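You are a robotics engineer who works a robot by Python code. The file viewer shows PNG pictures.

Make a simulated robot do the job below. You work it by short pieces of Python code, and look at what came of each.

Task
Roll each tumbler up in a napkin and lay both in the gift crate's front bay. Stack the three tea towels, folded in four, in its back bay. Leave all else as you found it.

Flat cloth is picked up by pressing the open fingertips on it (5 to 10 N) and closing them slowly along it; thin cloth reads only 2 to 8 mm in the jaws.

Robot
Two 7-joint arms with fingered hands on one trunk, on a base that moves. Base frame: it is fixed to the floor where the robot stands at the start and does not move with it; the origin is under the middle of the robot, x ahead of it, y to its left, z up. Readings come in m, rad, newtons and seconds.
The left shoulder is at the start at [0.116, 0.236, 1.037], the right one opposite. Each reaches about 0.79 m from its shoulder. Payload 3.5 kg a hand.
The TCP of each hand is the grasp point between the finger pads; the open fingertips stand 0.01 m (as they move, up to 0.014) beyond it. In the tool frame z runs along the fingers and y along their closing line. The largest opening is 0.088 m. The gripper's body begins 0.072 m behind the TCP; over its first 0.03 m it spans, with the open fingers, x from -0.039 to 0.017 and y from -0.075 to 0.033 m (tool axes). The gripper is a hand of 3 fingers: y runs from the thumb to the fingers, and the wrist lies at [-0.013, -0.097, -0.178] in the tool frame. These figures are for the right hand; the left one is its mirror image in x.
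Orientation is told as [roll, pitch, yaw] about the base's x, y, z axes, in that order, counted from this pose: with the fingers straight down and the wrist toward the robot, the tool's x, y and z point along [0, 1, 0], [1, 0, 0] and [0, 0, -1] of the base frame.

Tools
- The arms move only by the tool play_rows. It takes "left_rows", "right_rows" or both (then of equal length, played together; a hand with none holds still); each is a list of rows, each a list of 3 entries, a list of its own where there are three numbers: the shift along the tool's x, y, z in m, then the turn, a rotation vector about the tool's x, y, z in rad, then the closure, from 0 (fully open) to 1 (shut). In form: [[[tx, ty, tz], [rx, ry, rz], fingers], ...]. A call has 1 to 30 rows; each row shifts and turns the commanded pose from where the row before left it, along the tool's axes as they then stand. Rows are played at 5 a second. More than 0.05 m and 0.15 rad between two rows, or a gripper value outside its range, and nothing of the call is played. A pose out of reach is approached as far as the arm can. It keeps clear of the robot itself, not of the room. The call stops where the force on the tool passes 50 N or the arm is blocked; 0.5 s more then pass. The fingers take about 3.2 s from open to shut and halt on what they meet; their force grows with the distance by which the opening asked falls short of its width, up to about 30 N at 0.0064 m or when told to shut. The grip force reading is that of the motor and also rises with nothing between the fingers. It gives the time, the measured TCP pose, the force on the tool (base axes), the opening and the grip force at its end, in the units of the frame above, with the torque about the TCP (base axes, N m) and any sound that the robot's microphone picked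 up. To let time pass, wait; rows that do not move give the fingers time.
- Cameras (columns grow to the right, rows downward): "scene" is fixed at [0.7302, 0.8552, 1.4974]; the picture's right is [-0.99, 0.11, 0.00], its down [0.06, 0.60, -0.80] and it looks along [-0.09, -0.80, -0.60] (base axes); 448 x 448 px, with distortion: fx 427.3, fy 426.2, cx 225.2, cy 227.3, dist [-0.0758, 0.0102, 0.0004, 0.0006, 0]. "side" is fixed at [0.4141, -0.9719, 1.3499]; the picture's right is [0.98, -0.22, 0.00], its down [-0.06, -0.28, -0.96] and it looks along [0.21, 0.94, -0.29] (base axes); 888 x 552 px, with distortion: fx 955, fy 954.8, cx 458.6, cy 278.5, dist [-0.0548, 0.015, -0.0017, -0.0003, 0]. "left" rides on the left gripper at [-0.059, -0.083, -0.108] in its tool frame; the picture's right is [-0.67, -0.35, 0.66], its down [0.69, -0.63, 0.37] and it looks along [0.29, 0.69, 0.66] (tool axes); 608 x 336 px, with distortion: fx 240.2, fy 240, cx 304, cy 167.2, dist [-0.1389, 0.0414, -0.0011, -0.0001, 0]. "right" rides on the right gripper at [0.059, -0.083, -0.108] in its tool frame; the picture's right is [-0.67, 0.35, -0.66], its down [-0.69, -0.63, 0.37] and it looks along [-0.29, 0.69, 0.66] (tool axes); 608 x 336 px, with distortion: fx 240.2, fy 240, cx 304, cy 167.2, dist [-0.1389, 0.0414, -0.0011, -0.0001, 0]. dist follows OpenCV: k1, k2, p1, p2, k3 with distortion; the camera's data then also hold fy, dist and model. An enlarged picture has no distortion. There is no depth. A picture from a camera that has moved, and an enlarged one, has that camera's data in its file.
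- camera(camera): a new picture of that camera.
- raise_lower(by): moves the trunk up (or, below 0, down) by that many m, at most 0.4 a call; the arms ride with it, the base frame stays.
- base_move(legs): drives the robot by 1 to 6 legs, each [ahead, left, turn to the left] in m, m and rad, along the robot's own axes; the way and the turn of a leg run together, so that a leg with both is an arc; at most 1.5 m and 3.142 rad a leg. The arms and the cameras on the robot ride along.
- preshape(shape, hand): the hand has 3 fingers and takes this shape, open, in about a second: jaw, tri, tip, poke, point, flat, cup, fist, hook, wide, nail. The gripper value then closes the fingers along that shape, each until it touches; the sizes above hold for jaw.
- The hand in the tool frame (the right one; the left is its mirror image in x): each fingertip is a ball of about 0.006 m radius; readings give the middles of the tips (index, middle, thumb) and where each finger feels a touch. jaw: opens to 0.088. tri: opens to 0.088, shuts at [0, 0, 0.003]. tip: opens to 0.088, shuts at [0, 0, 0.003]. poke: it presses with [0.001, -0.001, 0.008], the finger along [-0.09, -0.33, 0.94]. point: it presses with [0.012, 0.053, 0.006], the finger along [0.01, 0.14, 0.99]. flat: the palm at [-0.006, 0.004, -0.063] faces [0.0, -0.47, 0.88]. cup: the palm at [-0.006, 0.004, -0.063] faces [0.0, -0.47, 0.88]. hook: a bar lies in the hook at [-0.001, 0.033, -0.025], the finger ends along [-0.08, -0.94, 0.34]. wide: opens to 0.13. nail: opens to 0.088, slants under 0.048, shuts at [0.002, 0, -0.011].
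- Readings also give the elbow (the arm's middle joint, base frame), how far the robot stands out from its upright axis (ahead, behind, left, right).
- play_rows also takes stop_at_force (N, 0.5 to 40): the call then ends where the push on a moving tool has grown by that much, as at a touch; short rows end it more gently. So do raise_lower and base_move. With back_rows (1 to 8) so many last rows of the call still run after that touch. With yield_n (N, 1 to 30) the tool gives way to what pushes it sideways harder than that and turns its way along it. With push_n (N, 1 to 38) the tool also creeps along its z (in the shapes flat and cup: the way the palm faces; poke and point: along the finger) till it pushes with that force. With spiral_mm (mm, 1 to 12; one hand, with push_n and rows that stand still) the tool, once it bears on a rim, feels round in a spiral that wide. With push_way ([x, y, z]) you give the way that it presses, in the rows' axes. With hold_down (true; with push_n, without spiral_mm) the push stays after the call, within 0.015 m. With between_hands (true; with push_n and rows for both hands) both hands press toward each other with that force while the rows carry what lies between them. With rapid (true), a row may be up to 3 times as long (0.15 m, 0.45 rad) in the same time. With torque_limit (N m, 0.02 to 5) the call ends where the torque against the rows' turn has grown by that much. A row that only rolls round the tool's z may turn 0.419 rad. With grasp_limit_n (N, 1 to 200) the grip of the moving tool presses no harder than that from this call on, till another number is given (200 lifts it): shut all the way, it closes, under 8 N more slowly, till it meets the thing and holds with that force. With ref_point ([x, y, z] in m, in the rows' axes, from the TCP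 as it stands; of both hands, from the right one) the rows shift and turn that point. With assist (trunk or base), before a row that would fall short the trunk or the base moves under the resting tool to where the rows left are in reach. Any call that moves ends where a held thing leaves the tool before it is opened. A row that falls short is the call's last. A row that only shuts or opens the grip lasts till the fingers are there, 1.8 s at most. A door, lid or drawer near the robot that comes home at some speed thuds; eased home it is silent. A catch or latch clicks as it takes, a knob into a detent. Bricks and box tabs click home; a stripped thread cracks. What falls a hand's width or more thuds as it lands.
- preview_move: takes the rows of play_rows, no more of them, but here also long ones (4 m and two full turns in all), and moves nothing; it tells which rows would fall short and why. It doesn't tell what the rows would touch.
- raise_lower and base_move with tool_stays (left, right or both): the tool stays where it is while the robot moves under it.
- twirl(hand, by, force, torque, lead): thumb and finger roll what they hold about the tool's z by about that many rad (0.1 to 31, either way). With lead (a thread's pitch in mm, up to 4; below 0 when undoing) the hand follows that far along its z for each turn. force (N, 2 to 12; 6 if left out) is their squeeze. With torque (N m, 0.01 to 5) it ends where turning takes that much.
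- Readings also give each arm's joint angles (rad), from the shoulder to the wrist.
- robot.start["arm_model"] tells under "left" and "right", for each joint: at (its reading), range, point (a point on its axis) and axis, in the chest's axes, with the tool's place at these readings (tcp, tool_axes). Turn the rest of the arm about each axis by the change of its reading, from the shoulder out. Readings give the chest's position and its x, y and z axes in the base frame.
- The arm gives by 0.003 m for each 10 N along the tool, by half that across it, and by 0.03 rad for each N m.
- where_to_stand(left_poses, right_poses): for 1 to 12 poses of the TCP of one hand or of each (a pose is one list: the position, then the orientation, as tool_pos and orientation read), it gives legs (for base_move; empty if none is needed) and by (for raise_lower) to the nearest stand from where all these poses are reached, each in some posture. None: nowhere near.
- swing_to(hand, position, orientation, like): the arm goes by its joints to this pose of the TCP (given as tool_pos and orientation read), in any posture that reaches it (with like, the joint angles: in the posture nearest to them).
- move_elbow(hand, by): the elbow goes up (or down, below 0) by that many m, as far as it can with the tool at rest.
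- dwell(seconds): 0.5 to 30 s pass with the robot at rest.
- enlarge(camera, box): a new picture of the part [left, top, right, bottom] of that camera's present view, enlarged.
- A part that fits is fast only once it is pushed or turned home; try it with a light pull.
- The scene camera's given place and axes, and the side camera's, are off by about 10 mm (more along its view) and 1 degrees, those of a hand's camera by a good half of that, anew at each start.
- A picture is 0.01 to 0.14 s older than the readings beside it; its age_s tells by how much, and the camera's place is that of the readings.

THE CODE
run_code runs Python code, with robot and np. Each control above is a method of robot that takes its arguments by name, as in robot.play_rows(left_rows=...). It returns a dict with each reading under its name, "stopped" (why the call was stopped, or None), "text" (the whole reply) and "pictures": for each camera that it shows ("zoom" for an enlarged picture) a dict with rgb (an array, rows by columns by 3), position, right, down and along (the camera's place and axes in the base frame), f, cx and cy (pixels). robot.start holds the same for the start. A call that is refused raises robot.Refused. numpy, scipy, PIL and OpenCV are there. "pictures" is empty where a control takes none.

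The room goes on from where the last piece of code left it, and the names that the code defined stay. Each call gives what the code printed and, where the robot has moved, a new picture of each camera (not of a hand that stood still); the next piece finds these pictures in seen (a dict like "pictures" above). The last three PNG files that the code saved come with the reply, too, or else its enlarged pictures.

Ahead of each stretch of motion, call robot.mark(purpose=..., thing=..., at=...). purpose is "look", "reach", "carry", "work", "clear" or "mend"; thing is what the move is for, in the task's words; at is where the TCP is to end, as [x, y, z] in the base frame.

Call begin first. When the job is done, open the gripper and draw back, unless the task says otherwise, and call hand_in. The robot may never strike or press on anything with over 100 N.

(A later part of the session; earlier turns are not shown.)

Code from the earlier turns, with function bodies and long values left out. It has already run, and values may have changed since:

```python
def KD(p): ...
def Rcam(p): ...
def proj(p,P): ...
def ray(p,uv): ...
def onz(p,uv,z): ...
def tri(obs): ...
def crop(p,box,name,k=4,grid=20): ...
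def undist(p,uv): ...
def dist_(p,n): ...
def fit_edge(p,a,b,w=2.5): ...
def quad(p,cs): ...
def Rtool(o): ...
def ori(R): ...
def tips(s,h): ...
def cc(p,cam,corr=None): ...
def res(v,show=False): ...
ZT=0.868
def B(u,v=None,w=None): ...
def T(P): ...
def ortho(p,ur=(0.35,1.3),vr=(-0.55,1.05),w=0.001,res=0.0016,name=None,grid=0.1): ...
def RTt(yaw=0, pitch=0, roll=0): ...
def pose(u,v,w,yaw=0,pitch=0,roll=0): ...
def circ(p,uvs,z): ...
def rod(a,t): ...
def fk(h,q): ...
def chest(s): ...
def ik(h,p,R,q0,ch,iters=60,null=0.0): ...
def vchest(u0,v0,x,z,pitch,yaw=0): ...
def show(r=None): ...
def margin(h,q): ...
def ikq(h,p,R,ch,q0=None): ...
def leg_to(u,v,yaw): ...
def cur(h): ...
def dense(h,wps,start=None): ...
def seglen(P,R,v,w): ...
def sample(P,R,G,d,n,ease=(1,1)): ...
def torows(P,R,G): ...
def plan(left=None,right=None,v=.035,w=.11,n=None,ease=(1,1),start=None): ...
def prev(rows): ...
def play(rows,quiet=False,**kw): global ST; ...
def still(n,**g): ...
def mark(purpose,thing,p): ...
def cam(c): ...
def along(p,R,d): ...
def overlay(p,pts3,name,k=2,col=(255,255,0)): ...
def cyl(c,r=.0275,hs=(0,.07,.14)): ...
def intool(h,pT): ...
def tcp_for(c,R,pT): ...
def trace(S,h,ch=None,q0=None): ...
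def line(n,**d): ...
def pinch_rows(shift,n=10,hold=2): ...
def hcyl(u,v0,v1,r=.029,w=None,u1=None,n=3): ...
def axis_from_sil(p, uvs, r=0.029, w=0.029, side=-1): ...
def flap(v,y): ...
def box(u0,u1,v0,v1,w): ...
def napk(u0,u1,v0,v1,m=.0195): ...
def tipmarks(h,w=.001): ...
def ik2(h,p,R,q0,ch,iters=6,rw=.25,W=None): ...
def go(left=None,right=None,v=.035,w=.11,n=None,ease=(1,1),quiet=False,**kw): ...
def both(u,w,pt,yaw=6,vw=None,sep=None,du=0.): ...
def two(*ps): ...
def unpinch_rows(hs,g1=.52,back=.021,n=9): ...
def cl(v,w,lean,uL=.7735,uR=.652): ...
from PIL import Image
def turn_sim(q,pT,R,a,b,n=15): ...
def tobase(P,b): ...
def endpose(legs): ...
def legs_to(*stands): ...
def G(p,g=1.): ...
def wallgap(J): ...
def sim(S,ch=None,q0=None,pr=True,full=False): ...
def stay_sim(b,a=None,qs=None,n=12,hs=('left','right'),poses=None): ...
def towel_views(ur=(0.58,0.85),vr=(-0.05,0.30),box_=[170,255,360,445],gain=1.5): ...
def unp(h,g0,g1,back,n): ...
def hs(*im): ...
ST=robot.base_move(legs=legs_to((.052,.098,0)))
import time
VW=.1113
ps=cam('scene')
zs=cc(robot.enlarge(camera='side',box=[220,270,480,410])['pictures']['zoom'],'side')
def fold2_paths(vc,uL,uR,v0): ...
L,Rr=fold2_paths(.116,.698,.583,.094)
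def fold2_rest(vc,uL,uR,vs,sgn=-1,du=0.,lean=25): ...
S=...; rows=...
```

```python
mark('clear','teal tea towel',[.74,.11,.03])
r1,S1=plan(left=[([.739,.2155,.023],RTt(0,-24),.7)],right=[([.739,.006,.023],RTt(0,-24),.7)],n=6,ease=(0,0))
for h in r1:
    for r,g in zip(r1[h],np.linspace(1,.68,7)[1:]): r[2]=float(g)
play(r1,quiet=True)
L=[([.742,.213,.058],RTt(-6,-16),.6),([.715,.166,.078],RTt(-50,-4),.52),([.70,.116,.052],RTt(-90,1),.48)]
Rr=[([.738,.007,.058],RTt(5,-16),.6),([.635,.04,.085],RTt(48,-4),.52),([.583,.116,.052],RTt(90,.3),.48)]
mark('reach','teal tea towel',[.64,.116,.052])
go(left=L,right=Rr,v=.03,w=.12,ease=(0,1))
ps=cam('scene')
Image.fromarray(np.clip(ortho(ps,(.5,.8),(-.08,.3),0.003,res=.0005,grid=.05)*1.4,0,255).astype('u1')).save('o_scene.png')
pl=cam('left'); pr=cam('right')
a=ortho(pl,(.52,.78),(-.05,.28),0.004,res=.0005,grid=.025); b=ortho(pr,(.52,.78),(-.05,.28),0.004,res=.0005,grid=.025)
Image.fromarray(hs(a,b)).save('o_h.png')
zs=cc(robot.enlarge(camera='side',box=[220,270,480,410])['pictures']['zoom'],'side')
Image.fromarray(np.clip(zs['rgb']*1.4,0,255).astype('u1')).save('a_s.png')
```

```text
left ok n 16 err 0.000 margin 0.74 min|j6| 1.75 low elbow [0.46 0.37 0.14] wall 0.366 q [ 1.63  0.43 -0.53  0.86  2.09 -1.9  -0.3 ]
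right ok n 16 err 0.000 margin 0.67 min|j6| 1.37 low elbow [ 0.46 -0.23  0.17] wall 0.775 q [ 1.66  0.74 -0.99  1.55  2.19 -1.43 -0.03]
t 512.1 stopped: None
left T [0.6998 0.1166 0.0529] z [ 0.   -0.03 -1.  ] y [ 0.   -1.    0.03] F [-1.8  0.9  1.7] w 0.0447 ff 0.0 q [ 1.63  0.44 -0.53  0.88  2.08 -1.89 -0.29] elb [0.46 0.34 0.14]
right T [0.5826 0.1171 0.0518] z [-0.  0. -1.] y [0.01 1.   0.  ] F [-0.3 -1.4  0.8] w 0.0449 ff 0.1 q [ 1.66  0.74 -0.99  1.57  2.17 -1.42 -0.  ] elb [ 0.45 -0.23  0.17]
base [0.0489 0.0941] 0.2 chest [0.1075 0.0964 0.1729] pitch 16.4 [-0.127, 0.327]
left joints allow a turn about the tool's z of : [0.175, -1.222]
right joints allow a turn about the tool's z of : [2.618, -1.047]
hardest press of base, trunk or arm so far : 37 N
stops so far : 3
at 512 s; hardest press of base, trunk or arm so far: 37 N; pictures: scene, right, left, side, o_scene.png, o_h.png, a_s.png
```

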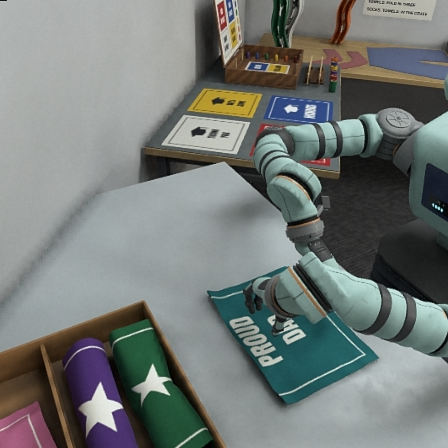

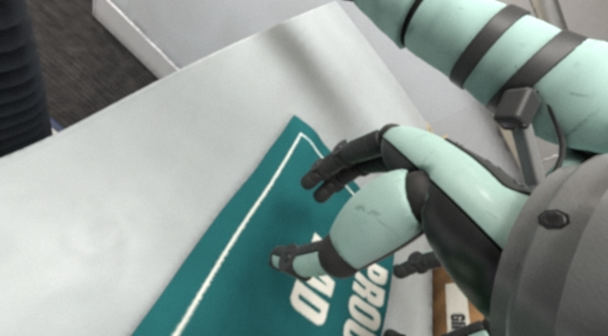

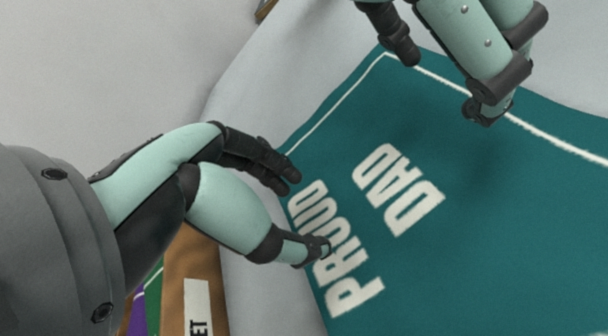

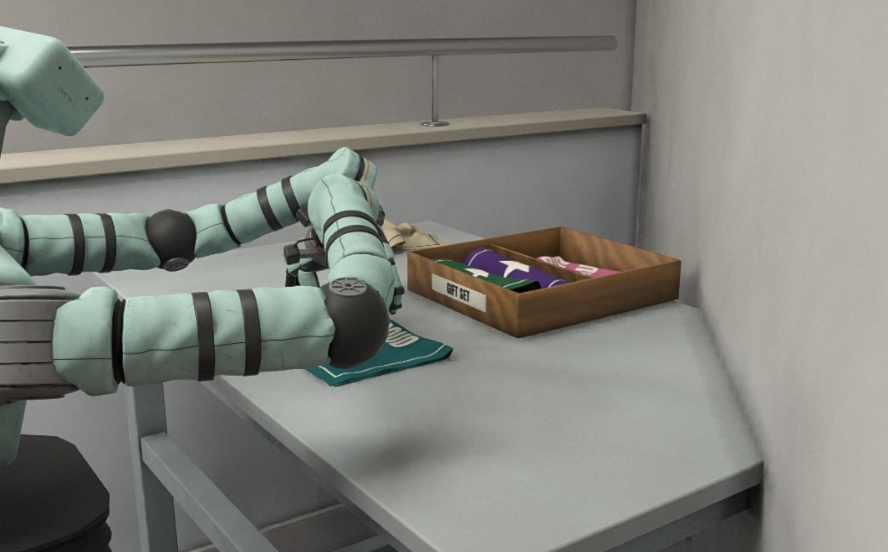

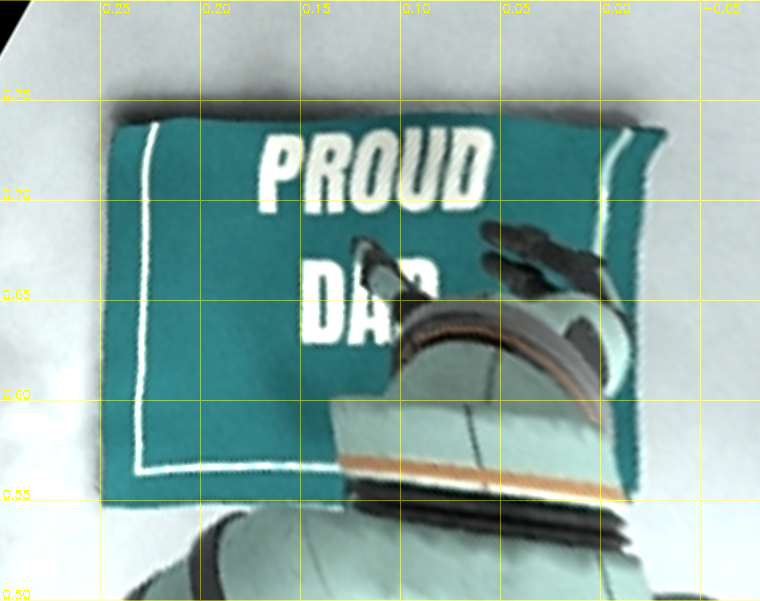

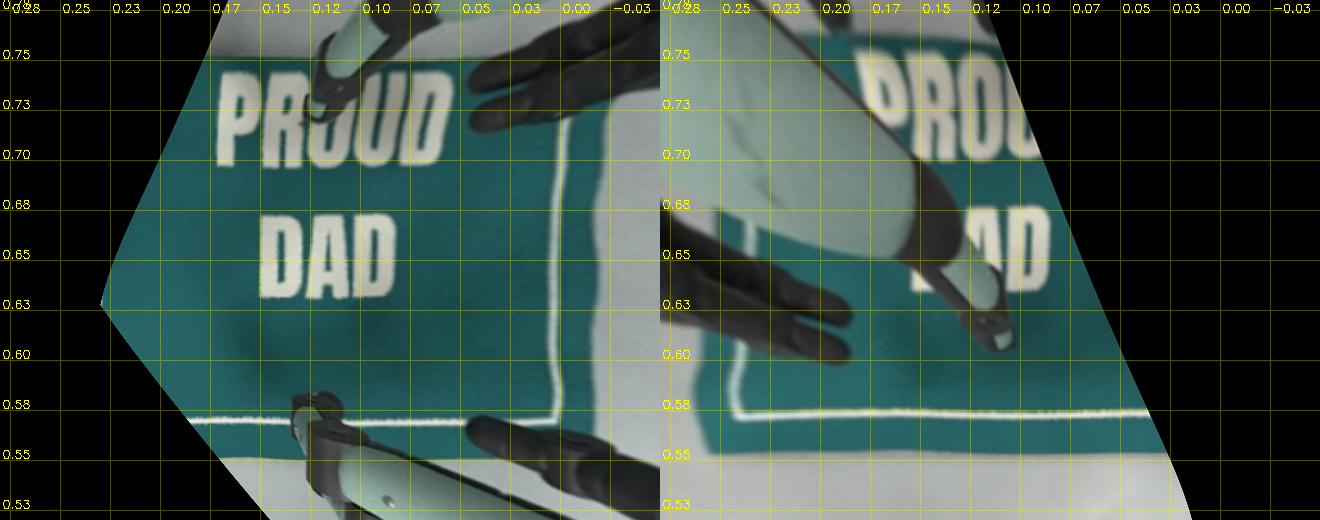

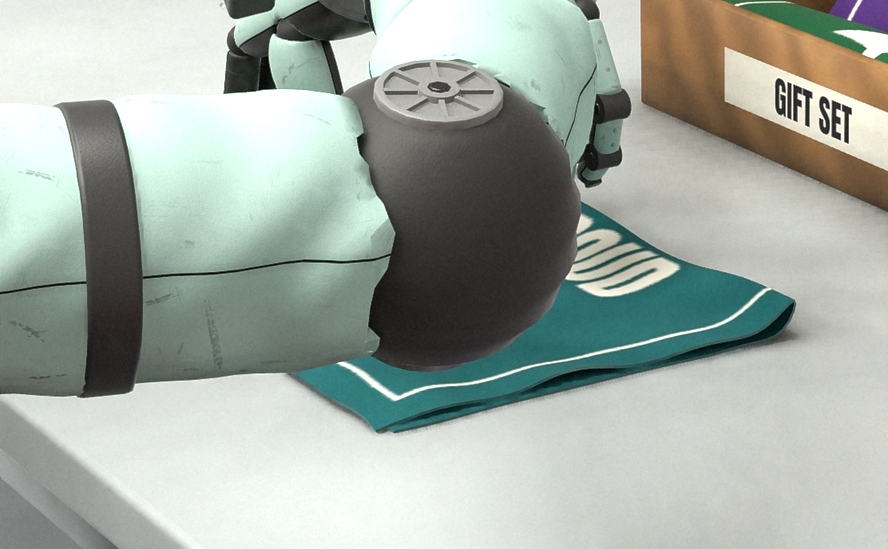

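```python
mark('reach','teal tea towel',[.645,.1155,.013])
go(left=[([.7065,.1150,.015],RTt(-90,1),.48)],right=[([.584,.1165,.015],RTt(90,.3),.48)],v=.014)
mark('work','teal tea towel',[.645,.1155,.013])
play(still(6,left=.48,right=.48),push_n=9.5,quiet=True)
print(T(tips(ST,'left')).round(4),T(tips(ST,'right')).round(4))
play(pinch_rows({'left':0.0,'right':0.0},n=11,hold=2),push_n=9.5)
print(T(tips(ST,'left')).round(4),T(tips(ST,'right')).round(4))
zc=cc(robot.enlarge(camera='scene',box=[200,250,380,430])['pictures']['zoom'],'scene')
Image.fromarray(np.clip(zc['rgb']*1.6,0,255).astype('u1')).resize((896,896)).save('a_zoom.png')
z=robot.enlarge(camera='right',box=[150,80,400,336])['pictures']['zoom']
Image.fromarray(np.clip(z['rgb']*1.4,0,255).astype('u1')).resize((1216,666)).save('a_r.png')
```

```text
left ok n 5 err 0.000 margin 0.77 min|j6| 1.84 low elbow [0.46 0.34 0.13] wall 0.429 q [ 1.59  0.4  -0.53  0.81  2.02 -1.84 -0.4 ]
right ok n 5 err 0.000 margin 0.68 min|j6| 1.38 low elbow [ 0.45 -0.23  0.14] wall 0.773 q [ 1.59  0.72 -1.    1.56  2.12 -1.38 -0.07]
t 513.6 stopped: None
left T [0.7067 0.115  0.0148] z [ 0.01 -0.02 -1.  ] y [ 0.   -1.    0.02] F [-0.3  0.2  2.5] w 0.0447 ff 0.0 q [ 1.59  0.4  -0.53  0.83  2.01 -1.83 -0.39] elb [0.46 0.34 0.12]
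right T [0.5843 0.1167 0.0147] z [-0.  0. -1.] y [-0.  1.  0.] F [-0.   0.2  1.7] w 0.0449 ff 0.2 q [ 1.59  0.72 -1.    1.57  2.11 -1.38 -0.06] elb [ 0.45 -0.23  0.14]
base [0.0489 0.0941] 0.2 chest [0.1074 0.0964 0.1729] pitch 16.4 [-0.127, 0.327]
left joints allow a turn about the tool's z of : [0.175, -1.222]
right joints allow a turn about the tool's z of : [2.618, -1.047]
hardest press of base, trunk or arm so far : 37 N
stops so far : 3
[[0.7009 0.0865 0.0085]
 [0.7148 0.0871 0.0089]
 [0.7064 0.1434 0.0086]] [[0.5789 0.1454 0.008 ]
 [0.5927 0.1451 0.0084]
 [0.5842 0.0858 0.0085]]
t 522.2 stopped: None
left T [0.7055 0.1148 0.0097] z [-0.   -0.02 -1.  ] y [-0.   -1.    0.02] F [-3.7  0.7 10.1] w 0.0067 ff 30.2 q [ 1.58  0.39 -0.53  0.8   2.   -1.83 -0.41] elb [0.46 0.33 0.12]
right T [0.5837 0.1168 0.0105] z [ 0.    0.01 -1.  ] y [-0.    1.    0.01] F [ 0.4 -1.5 10.5] w 0.0055 ff 30.3 q [ 1.58  0.71 -1.    1.57  2.09 -1.37 -0.07] elb [ 0.45 -0.23  0.14]
base [0.0489 0.0941] 0.2 chest [0.1046 0.0962 0.1732] pitch 16.3 [-0.127, 0.327]
left_mean force : [-1.56, -0.54, 8.99]
right_mean force : [0.24, 0.79, 9.33]
left joints allow a turn about the tool's z of : [0.175, -1.222]
right joints allow a turn about the tool's z of : [2.443, -1.222]
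hardest press of base, trunk or arm so far : 37 N
stops so far : 3
[[0.7005 0.1057 0.0074]
 [0.7154 0.1077 0.0086]
 [0.705  0.1168 0.0092]] [[0.5788 0.1234 0.0085]
 [0.5929 0.1249 0.0066]
 [0.5836 0.1126 0.009 ]]
at 522 s; hardest press of base, trunk or arm so far: 37 N; pictures: scene, right, left, side, a_zoom.png, a_r.png
```

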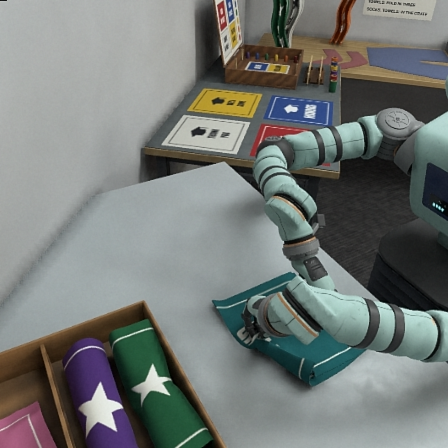

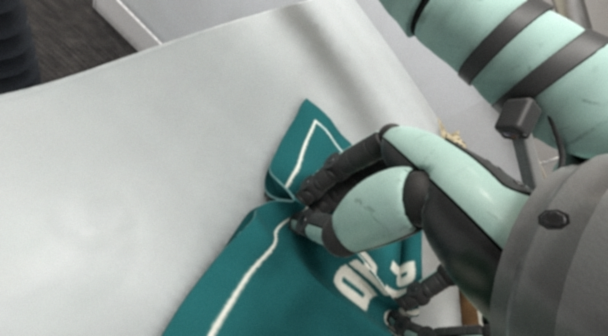

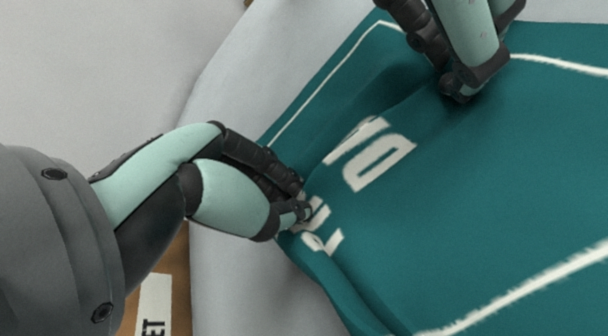

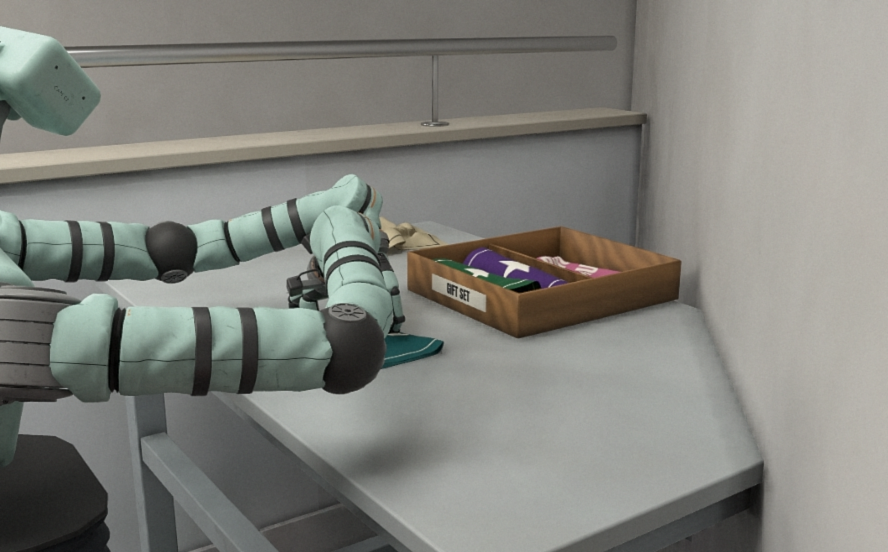

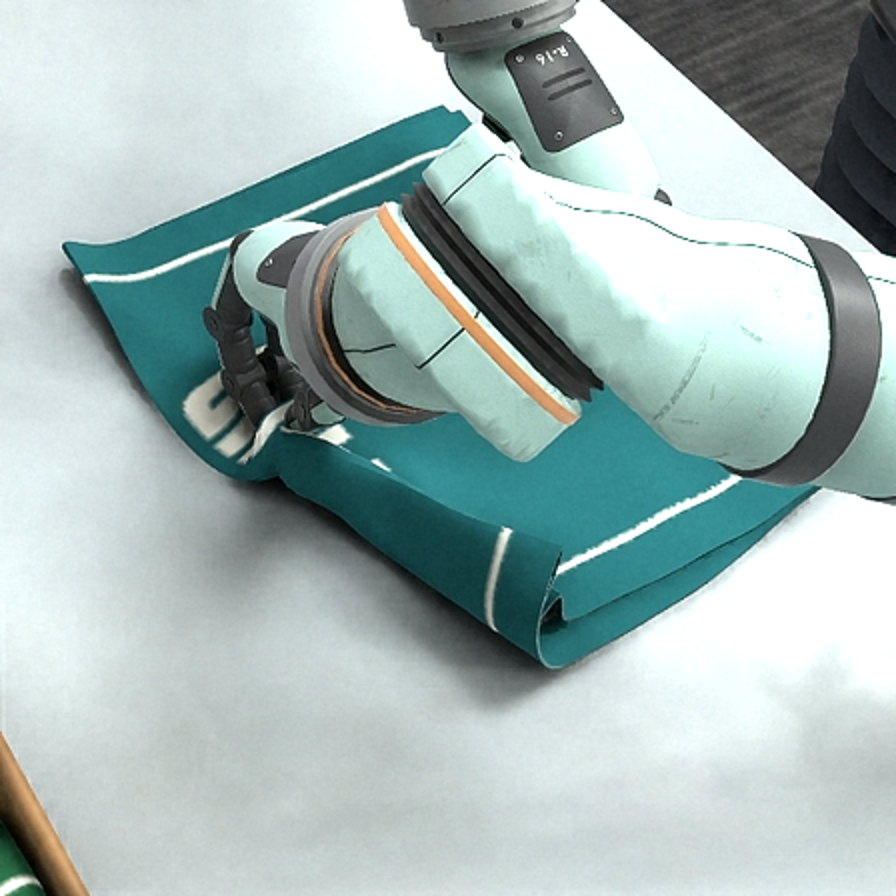

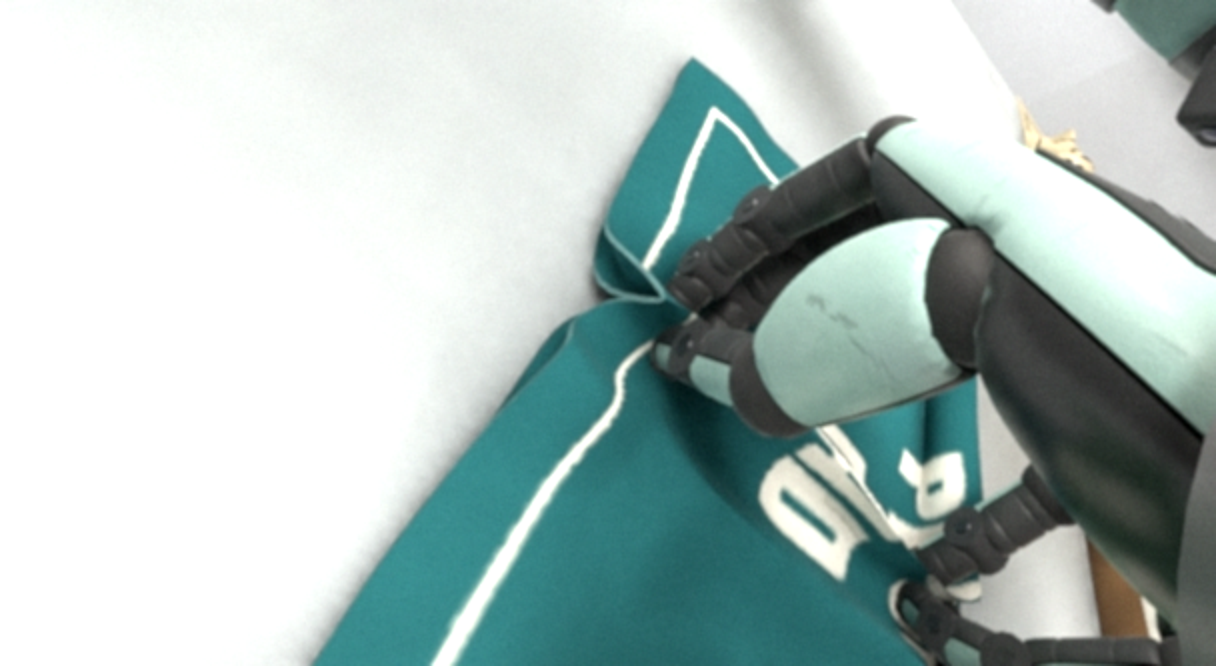

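```python
uL,uR=.7062,.584
L,Rr=two(cl(.116,.05,0,uL,uR),cl(.135,.12,0,uL,uR),cl(.17,.155,0,uL,uR))
rows,S=plan(left=L,right=Rr,v=.022); sim(S)
mark('work','teal tea towel',[.645,.17,.155])
if sim.ok: play(rows)
time.sleep(1)
zc=cc(robot.enlarge(camera='scene',box=[220,250,400,430])['pictures']['zoom'],'scene')
Image.fromarray(np.clip(zc['rgb']*1.6,0,255).astype('u1')).resize((896,896)).save('a_zoom.png')
zs=cc(robot.enlarge(camera='side',box=[260,220,440,350])['pictures']['zoom'],'side')
Image.fromarray(np.clip(zs['rgb']*1.4,0,255).astype('u1')).save('a_s.png')
```

```text
left ok n 10 err 0.000 margin 0.58 min|j6| 1.83 low elbow [0.46 0.33 0.12] wall 0.432 q [ 1.87  0.5  -0.49  0.61  2.28 -2.18 -0.24]
right ok n 10 err 0.000 margin 0.51 min|j6| 1.37 low elbow [ 0.45 -0.23  0.14] wall 0.732 q [ 1.94  0.59 -0.99  1.29  2.35 -1.58  0.06]
t 525.4 stopped: None
left T [0.7069 0.1681 0.1494] z [ 0.01  0.   -1.  ] y [-0. -1. -0.] F [-3.5  0.4  0.1] w 0.0061 ff 29.6 q [ 1.83  0.51 -0.48  0.7   2.26 -2.16 -0.2 ] elb [0.47 0.35 0.21]
right T [0.585  0.1718 0.1502] z [-0.   -0.01 -1.  ] y [-0.    1.   -0.01] F [ 0.9 -0.6  0.5] w 0.0006 ff 29.7 q [ 1.93  0.59 -0.99  1.32  2.34 -1.58  0.08] elb [ 0.46 -0.16  0.23]
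base [0.0489 0.0941] 0.2 chest [0.1076 0.0967 0.1728] pitch 16.5 [-0.127, 0.327]
left joints allow a turn about the tool's z of : [0.0, -1.222]
right joints allow a turn about the tool's z of : [2.269, -0.873]
hardest press of base, trunk or arm so far : 37 N
stops so far : 3
at 526 s; hardest press of base, trunk or arm so far: 37 N; pictures: scene, right, left, side, a_zoom.png, a_s.png
```

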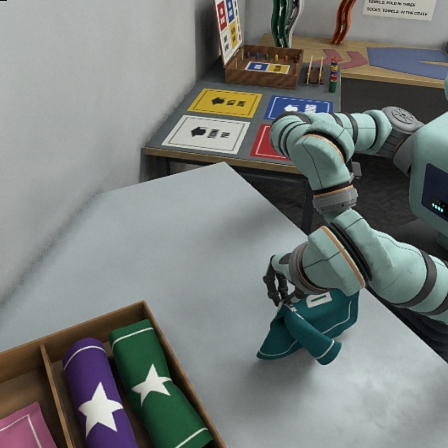

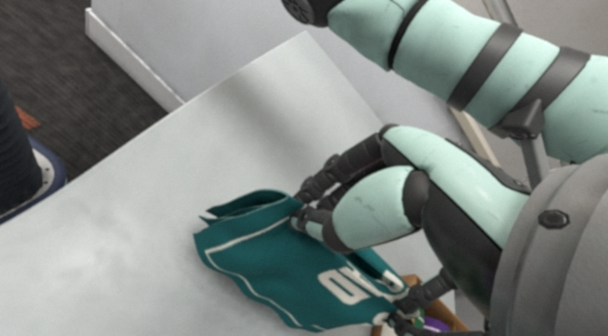

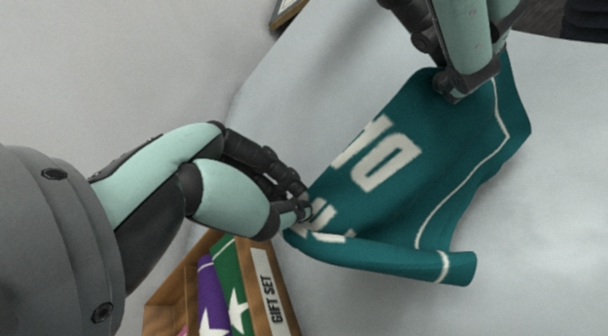

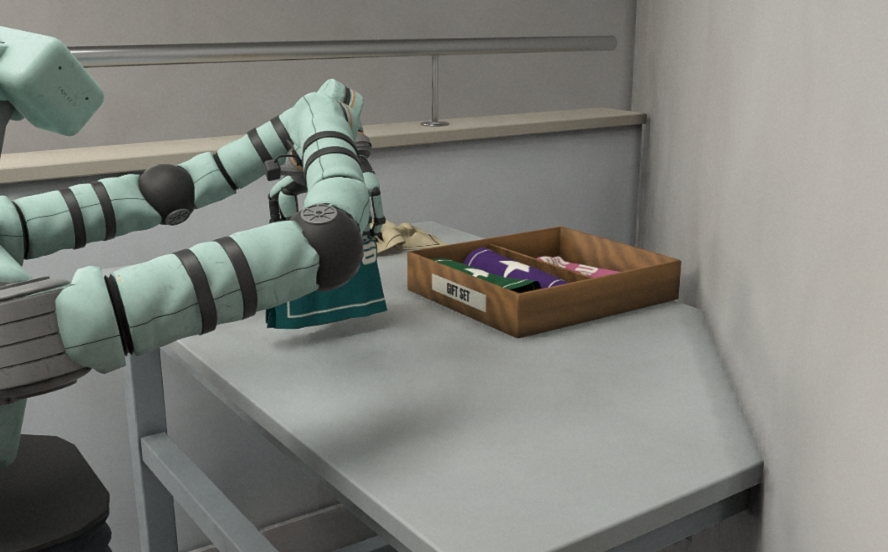

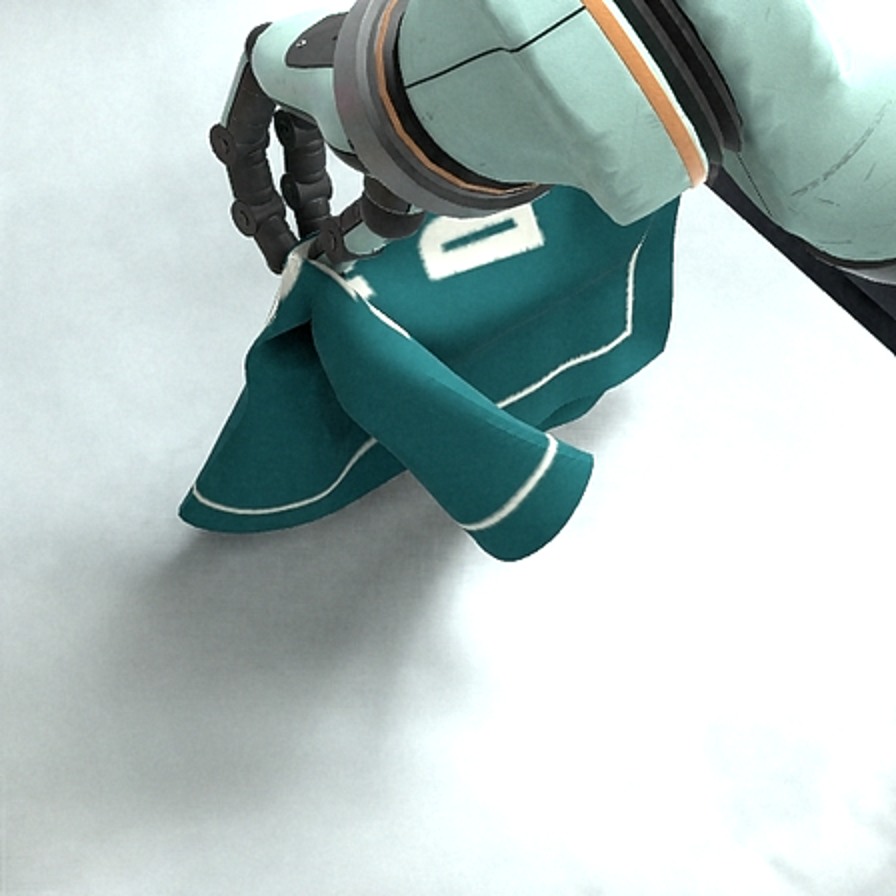

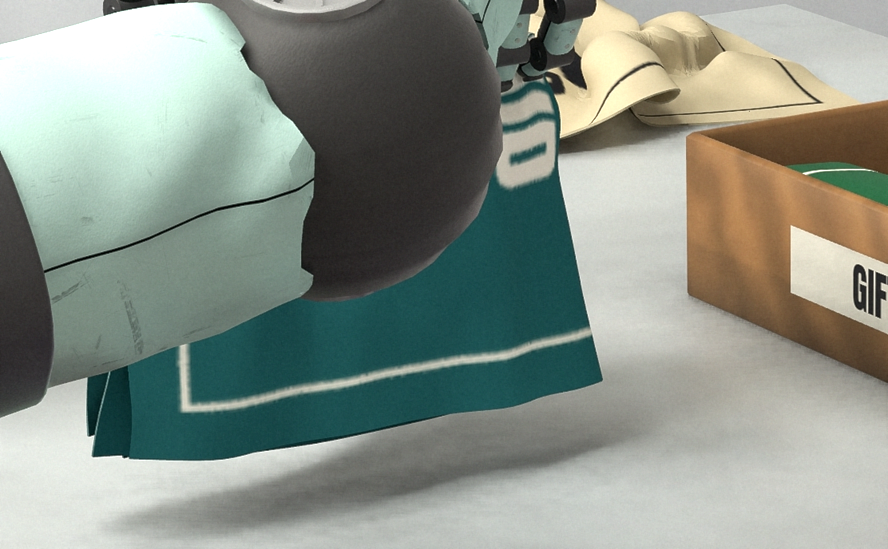

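```python
def lay2(vs,uL,uR,lean,sgn=-1):
    k=lean/25
    return two(cl(vs,.14,0,uL,uR),cl(vs+sgn*.005,.118,-sgn*3*k,uL,uR),cl(vs+sgn*.03,.092,-sgn*8*k,uL,uR),cl(vs+sgn*.075,.05,-sgn*17*k,uL,uR),cl(vs+sgn*.112,.02,-sgn*25*k,uL,uR))
for vs,du,lean in [(.19,0,20),(.2,0,18),(.21,0,20),(.21,-.005,15)]:
    L,Rr=lay2(vs,uL+du,uR+du,lean); rows,S=plan(left=L,right=Rr,v=.018); print(vs,du,lean); sim(S)
```

```text
0.19 0 20
left BAD n 13 err 0.004 margin 0.18 min|j6| 1.90 low elbow [0.47 0.31 0.18] wall 0.409 q [ 1.92  0.12 -0.67  0.26  1.85 -1.91 -0.45]
right BAD n 13 err 0.000 margin 0.51 min|j6| 1.22 low elbow [ 0.42 -0.29  0.09] wall 0.710 q [ 1.29  0.84 -0.75  1.66  2.21 -1.22 -0.37]
0.2 0 18
left ok n 13 err 0.000 margin 0.34 min|j6| 1.93 low elbow [0.47 0.31 0.17] wall 0.402 q [ 1.86  0.18 -0.66  0.38  1.88 -1.93 -0.4 ]
right BAD n 13 err 0.000 margin 0.51 min|j6| 1.22 low elbow [ 0.42 -0.28  0.09] wall 0.700 q [ 1.33  0.82 -0.78  1.65  2.18 -1.22 -0.33]
0.21 0 20
left ok n 14 err 0.000 margin 0.37 min|j6| 1.97 low elbow [0.47 0.32 0.17] wall 0.397 q [ 1.86  0.19 -0.67  0.41  1.89 -1.97 -0.38]
right BAD n 14 err 0.000 margin 0.51 min|j6| 1.19 low elbow [ 0.42 -0.27  0.09] wall 0.691 q [ 1.32  0.8  -0.77  1.65  2.17 -1.19 -0.34]
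0.21 -0.005 15
left ok n 14 err 0.000 margin 0.52 min|j6| 1.97 low elbow [0.47 0.32 0.16] wall 0.390 q [ 1.75  0.27 -0.63  0.63  1.92 -1.97 -0.29]
right ok n 14 err 0.000 margin 0.51 min|j6| 1.23 low elbow [ 0.43 -0.27  0.1 ] wall 0.691 q [ 1.38  0.81 -0.83  1.67  2.14 -1.23 -0.26]
at 526 s; hardest press of base, trunk or arm so far: 37 N; pictures: none, as the robot has not moved
```

```python
L,_=lay2(.205,uL-.012,uR-.012,20); _,Rr=lay2(.205,uL-.012,uR-.012,9)
rows,S=plan(left=L,right=Rr,v=.018); sim(S)
mark('work','teal tea towel',[.633,.093,.02])
if sim.ok: play(rows)
zc=cc(robot.enlarge(camera='scene',box=[220,250,380,410])['pictures']['zoom'],'scene')
Image.fromarray(np.clip(zc['rgb']*1.6,0,255).astype('u1')).resize((896,896)).save('a_zoom.png')
```

```text
left ok n 14 err 0.000 margin 0.51 min|j6| 2.02 low elbow [0.47 0.32 0.16] wall 0.386 q [ 1.79  0.24 -0.68  0.61  1.91 -2.02 -0.24]
right ok n 14 err 0.000 margin 0.51 min|j6| 1.28 low elbow [ 0.43 -0.27  0.12] wall 0.695 q [ 1.45  0.83 -0.89  1.69  2.13 -1.28 -0.16]
t 529.6 stopped: None
left T [0.6931 0.0912 0.02  ] z [ 0.    0.34 -0.94] y [-0.   -0.94 -0.34] F [-4.3 -0.1  2.6] w 0.0041 ff 30.9 q [ 1.78  0.24 -0.68  0.62  1.91 -2.01 -0.23] elb [0.46 0.27 0.17]
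right T [0.572  0.0938 0.0227] z [ 0.01  0.15 -0.99] y [0.   0.99 0.15] F [2.1 1.5 6. ] w 0.0006 ff 29.9 q [ 1.45  0.82 -0.88  1.71  2.11 -1.29 -0.14] elb [ 0.43 -0.27  0.12]
base [0.0488 0.0941] 0.2 chest [0.1064 0.0961 0.1731] pitch 16.4 [-0.127, 0.327]
left joints allow a turn about the tool's z of : [0.0, -1.047]
right joints allow a turn about the tool's z of : [2.269, -1.047]
hardest press of base, trunk or arm so far : 37 N
stops so far : 3
at 530 s; hardest press of base, trunk or arm so far: 37 N; pictures: scene, right, left, side, a_zoom.png
```

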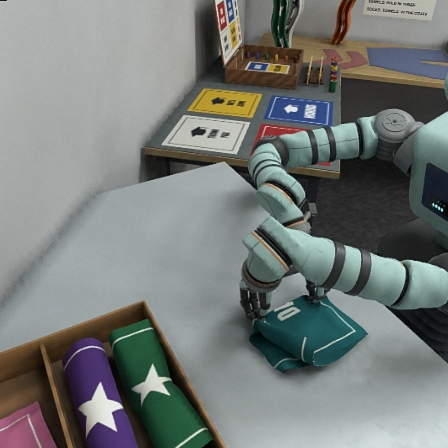

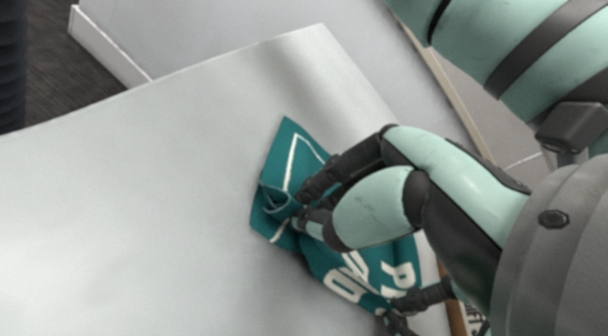

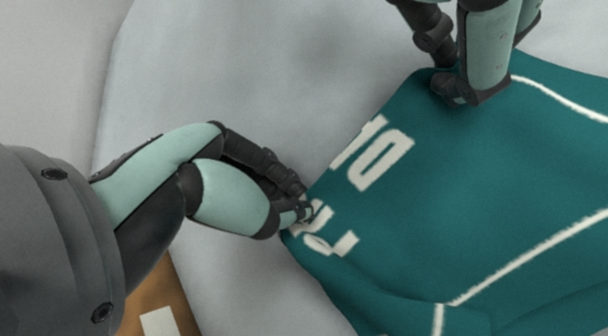

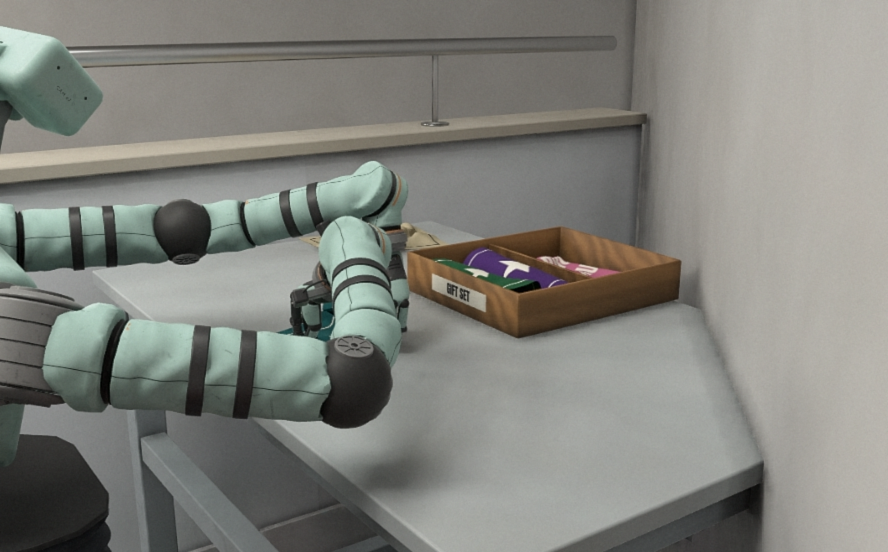

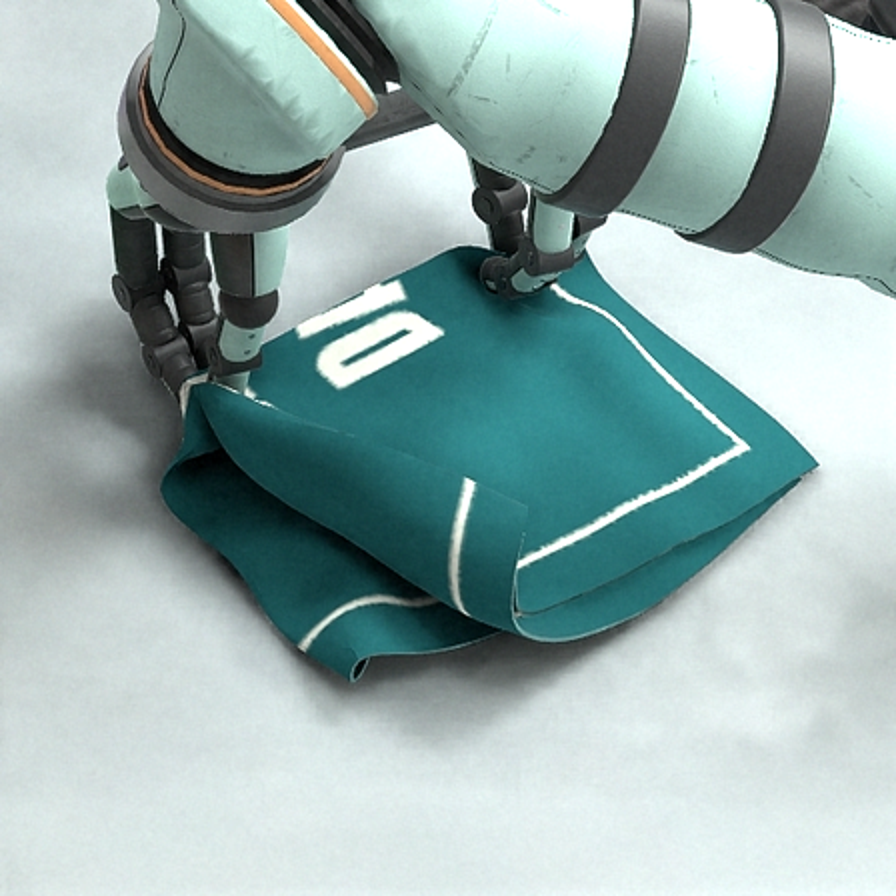

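```python
mark('clear','teal tea towel',[.69,.12,.07])
r1,S1=plan(left=[([.694,.083,.024],RTt(-90,-19),.7)],right=[([.572,.085,.027],RTt(90,9),.7)],n=6,ease=(0,0))
for h in r1:
    for r,g in zip(r1[h],np.linspace(1,.68,7)[1:]): r[2]=float(g)
play(r1,quiet=True)
L=[([.694,.08,.058],RTt(-90,-12),.6),([.69,.105,.085],RTt(-90,-3),.5),([.688,.135,.085],RTt(-90,1),.42)]
Rr=[([.572,.075,.06],RTt(88,9),.6),([.56,-.03,.125],RTt(68,12),.55),([.55,-.15,.15],RTt(45,15),.5)]
go(left=L,right=Rr,v=.03,w=.1,ease=(0,1))
zc=cc(robot.enlarge(camera='scene',box=[220,250,380,410])['pictures']['zoom'],'scene')
Image.fromarray(np.clip(zc['rgb']*1.6,0,255).astype('u1')).resize((896,896)).save('a_zoom.png')
z=robot.enlarge(camera='right',box=[40,20,300,200])['pictures']['zoom']
Image.fromarray(np.clip(z['rgb']*1.4,0,255).astype('u1')).resize((1216,666)).save('a_r.png')
zs=cc(robot.enlarge(camera='side',box=[250,270,420,370])['pictures']['zoom'],'side')
Image.fromarray(np.clip(zs['rgb']*1.4,0,255).astype('u1')).save('a_s.png')
```

```text
left ok n 11 err 0.000 margin 0.52 min|j6| 1.99 low elbow [0.47 0.36 0.15] wall 0.414 q [ 1.63  0.49 -0.47  0.96  2.15 -2.02 -0.18]
right ok n 11 err 0.000 margin 0.42 min|j6| 0.92 low elbow [ 0.43 -0.28  0.12] wall 0.831 q [ 1.16  1.82 -0.55  2.09  2.27 -0.92  0.14]
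t 535.2 stopped: None
left T [0.687  0.1363 0.0861] z [ 0.   -0.01 -1.  ] y [ 0.   -1.    0.01] F [-2.8 -0.4  0.4] w 0.0499 ff 0.1 q [ 1.63  0.49 -0.47  0.98  2.15 -2.02 -0.16] elb [0.46 0.36 0.15]
right T [ 0.5489 -0.1498  0.1509] z [ 0.18  0.18 -0.97] y [0.68 0.68 0.26] F [0.7 0.7 0.3] w 0.0432 ff 0.1 q [ 1.19  1.83 -0.58  2.11  2.26 -0.91  0.16] elb [ 0.22 -0.42  0.26]
base [0.0489 0.0941] 0.0 chest [0.1066 0.0953 0.1728] pitch 16.4 [-0.127, 0.327]
left joints allow a turn about the tool's z of : [0.349, -2.967]
right joints allow a turn about the tool's z of : [1.745, -1.047]
hardest press of base, trunk or arm so far : 37 N
stops so far : 3
at 535 s; hardest press of base, trunk or arm so far: 37 N; pictures: scene, right, left, side, a_zoom.png, a_r.png, a_s.png
```

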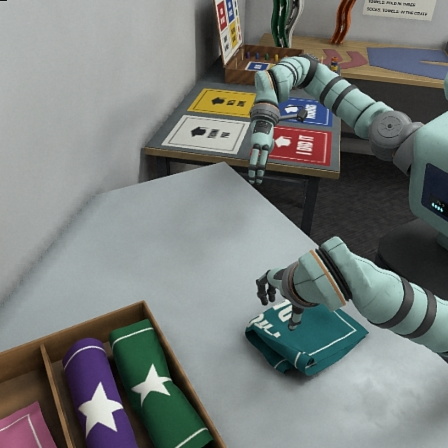

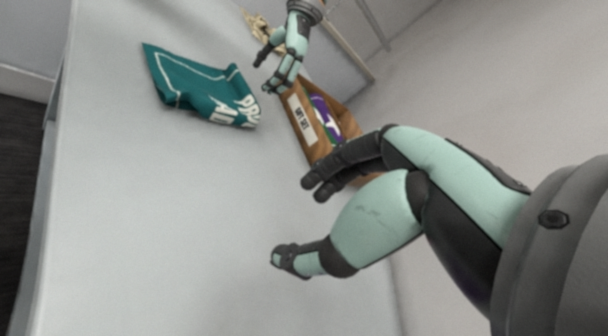

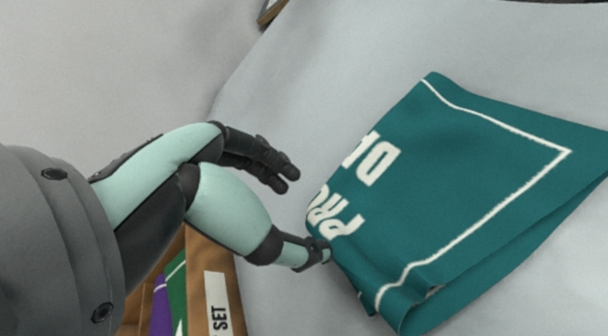

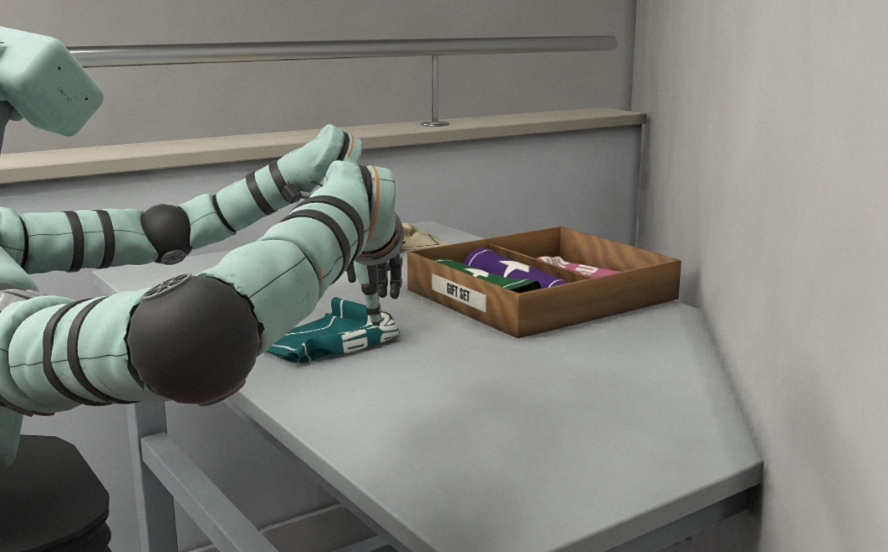

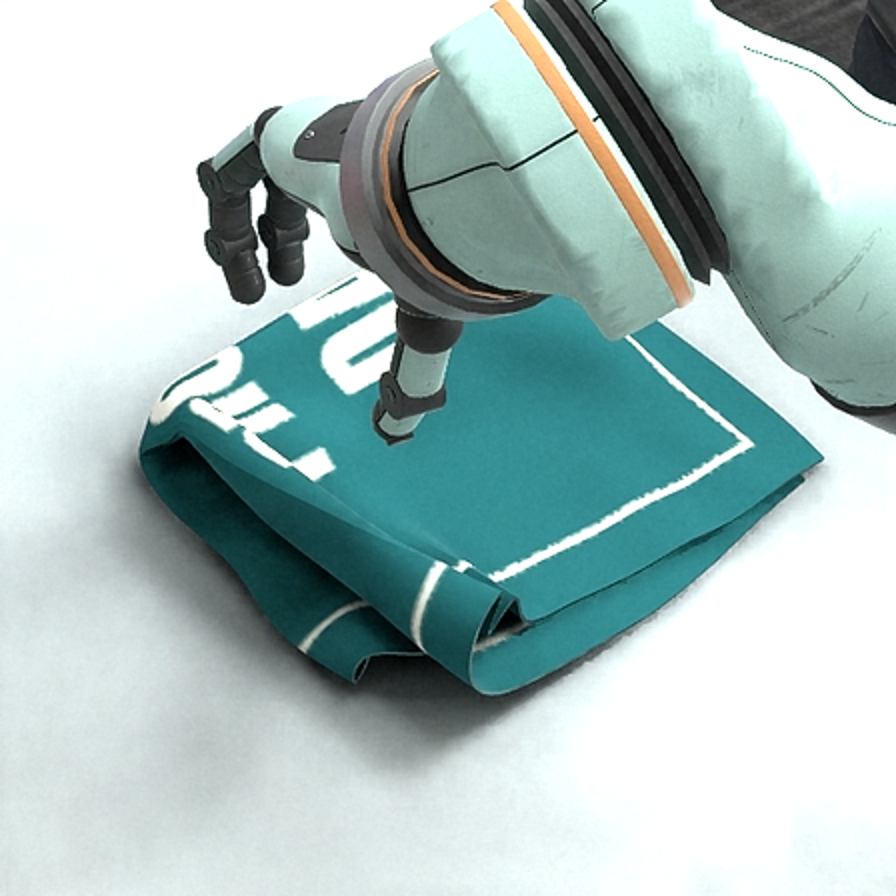

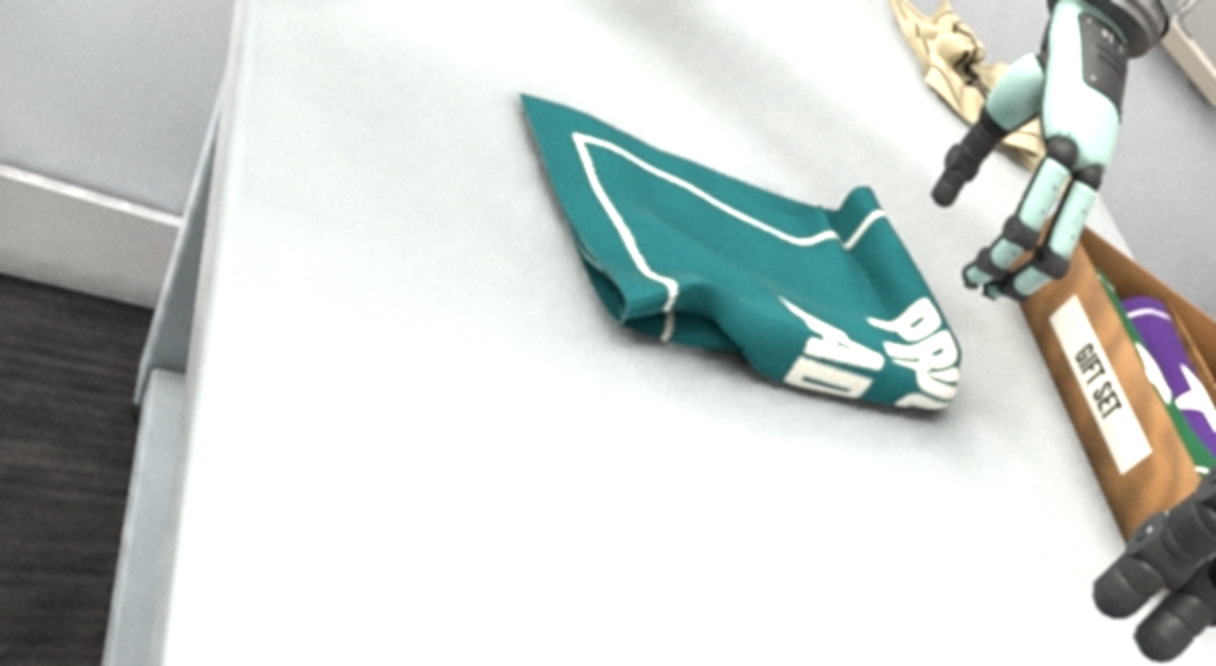

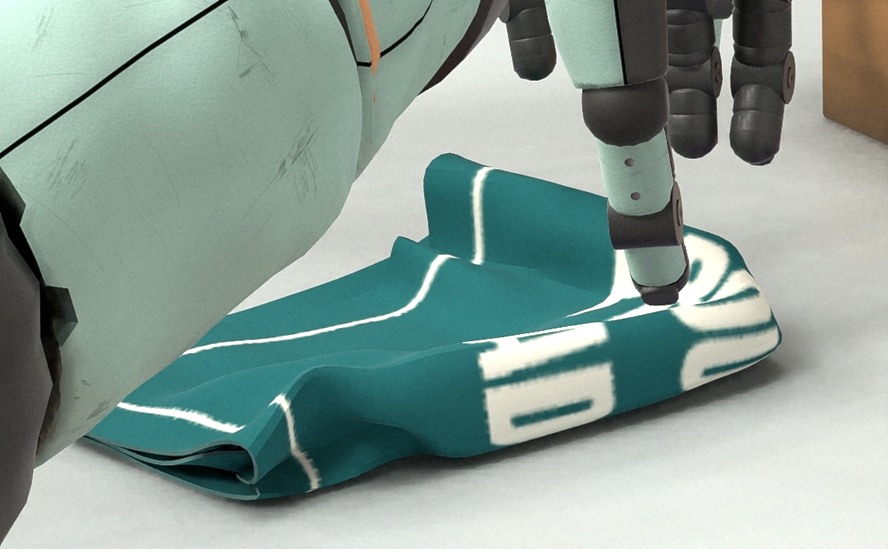

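```python
zr=cc(z,'right')
X,e=tri([(zs,np.array((440,155.))),(zc,np.array((503,592))/2.),(zr,np.array((860,187))/2.)]); print('crest end',T(X).round(3),np.round(e,1))
X,e=tri([(zs,np.array((487,168.))),(zc,np.array((441,563))/2.),(zr,np.array((880,212))/2.)]); print('crest line',T(X).round(3),np.round(e,1))
X,e=tri([(zs,np.array((400,237.))),(zc,np.array((520,600))/2.)]); print('wave',T(X).round(3),np.round(e,1))
X,e=tri([(zc,np.array((822,458))/2.),(zr,np.array((521,95))/2.)]); print('near free corner',T(X).round(3),np.round(e,1))
print('bottom far corner',T(onz(zc,np.array((355,683))/2.,ZT+.002)).round(3))
print('fold2 near',T(onz(zs,np.array((258,498.)),ZT+.002)).round(3),'fold2 far',T(onz(zs,np.array((775,350.)),ZT+.006)).round(3))
pl=cam('left')
a=ortho(zc,(.5,.78),(.03,.27),0.012,res=.0004,grid=.025); b=ortho(pl,(.5,.78),(.03,.27),0.012,res=.0004,grid=.025)
Image.fromarray(np.clip(hs(a,b)*1.5,0,255).astype('u1')).save('o_h.png')
```

```text
crest end [0.676 0.21  0.044] [4.8 6.  2.1]
crest line [0.685 0.194 0.044] [3.  3.5 1.8]
wave [0.66  0.205 0.023] [4.8 2.4]
near free corner [0.528 0.202 0.005] [2.2 2.2]
bottom far corner [[0.709 0.195 0.002]]
fold2 near [[0.554 0.083 0.002]] fold2 far [[0.724 0.096 0.006]]
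at 535 s; hardest press of base, trunk or arm so far: 37 N; pictures: o_h.png
```

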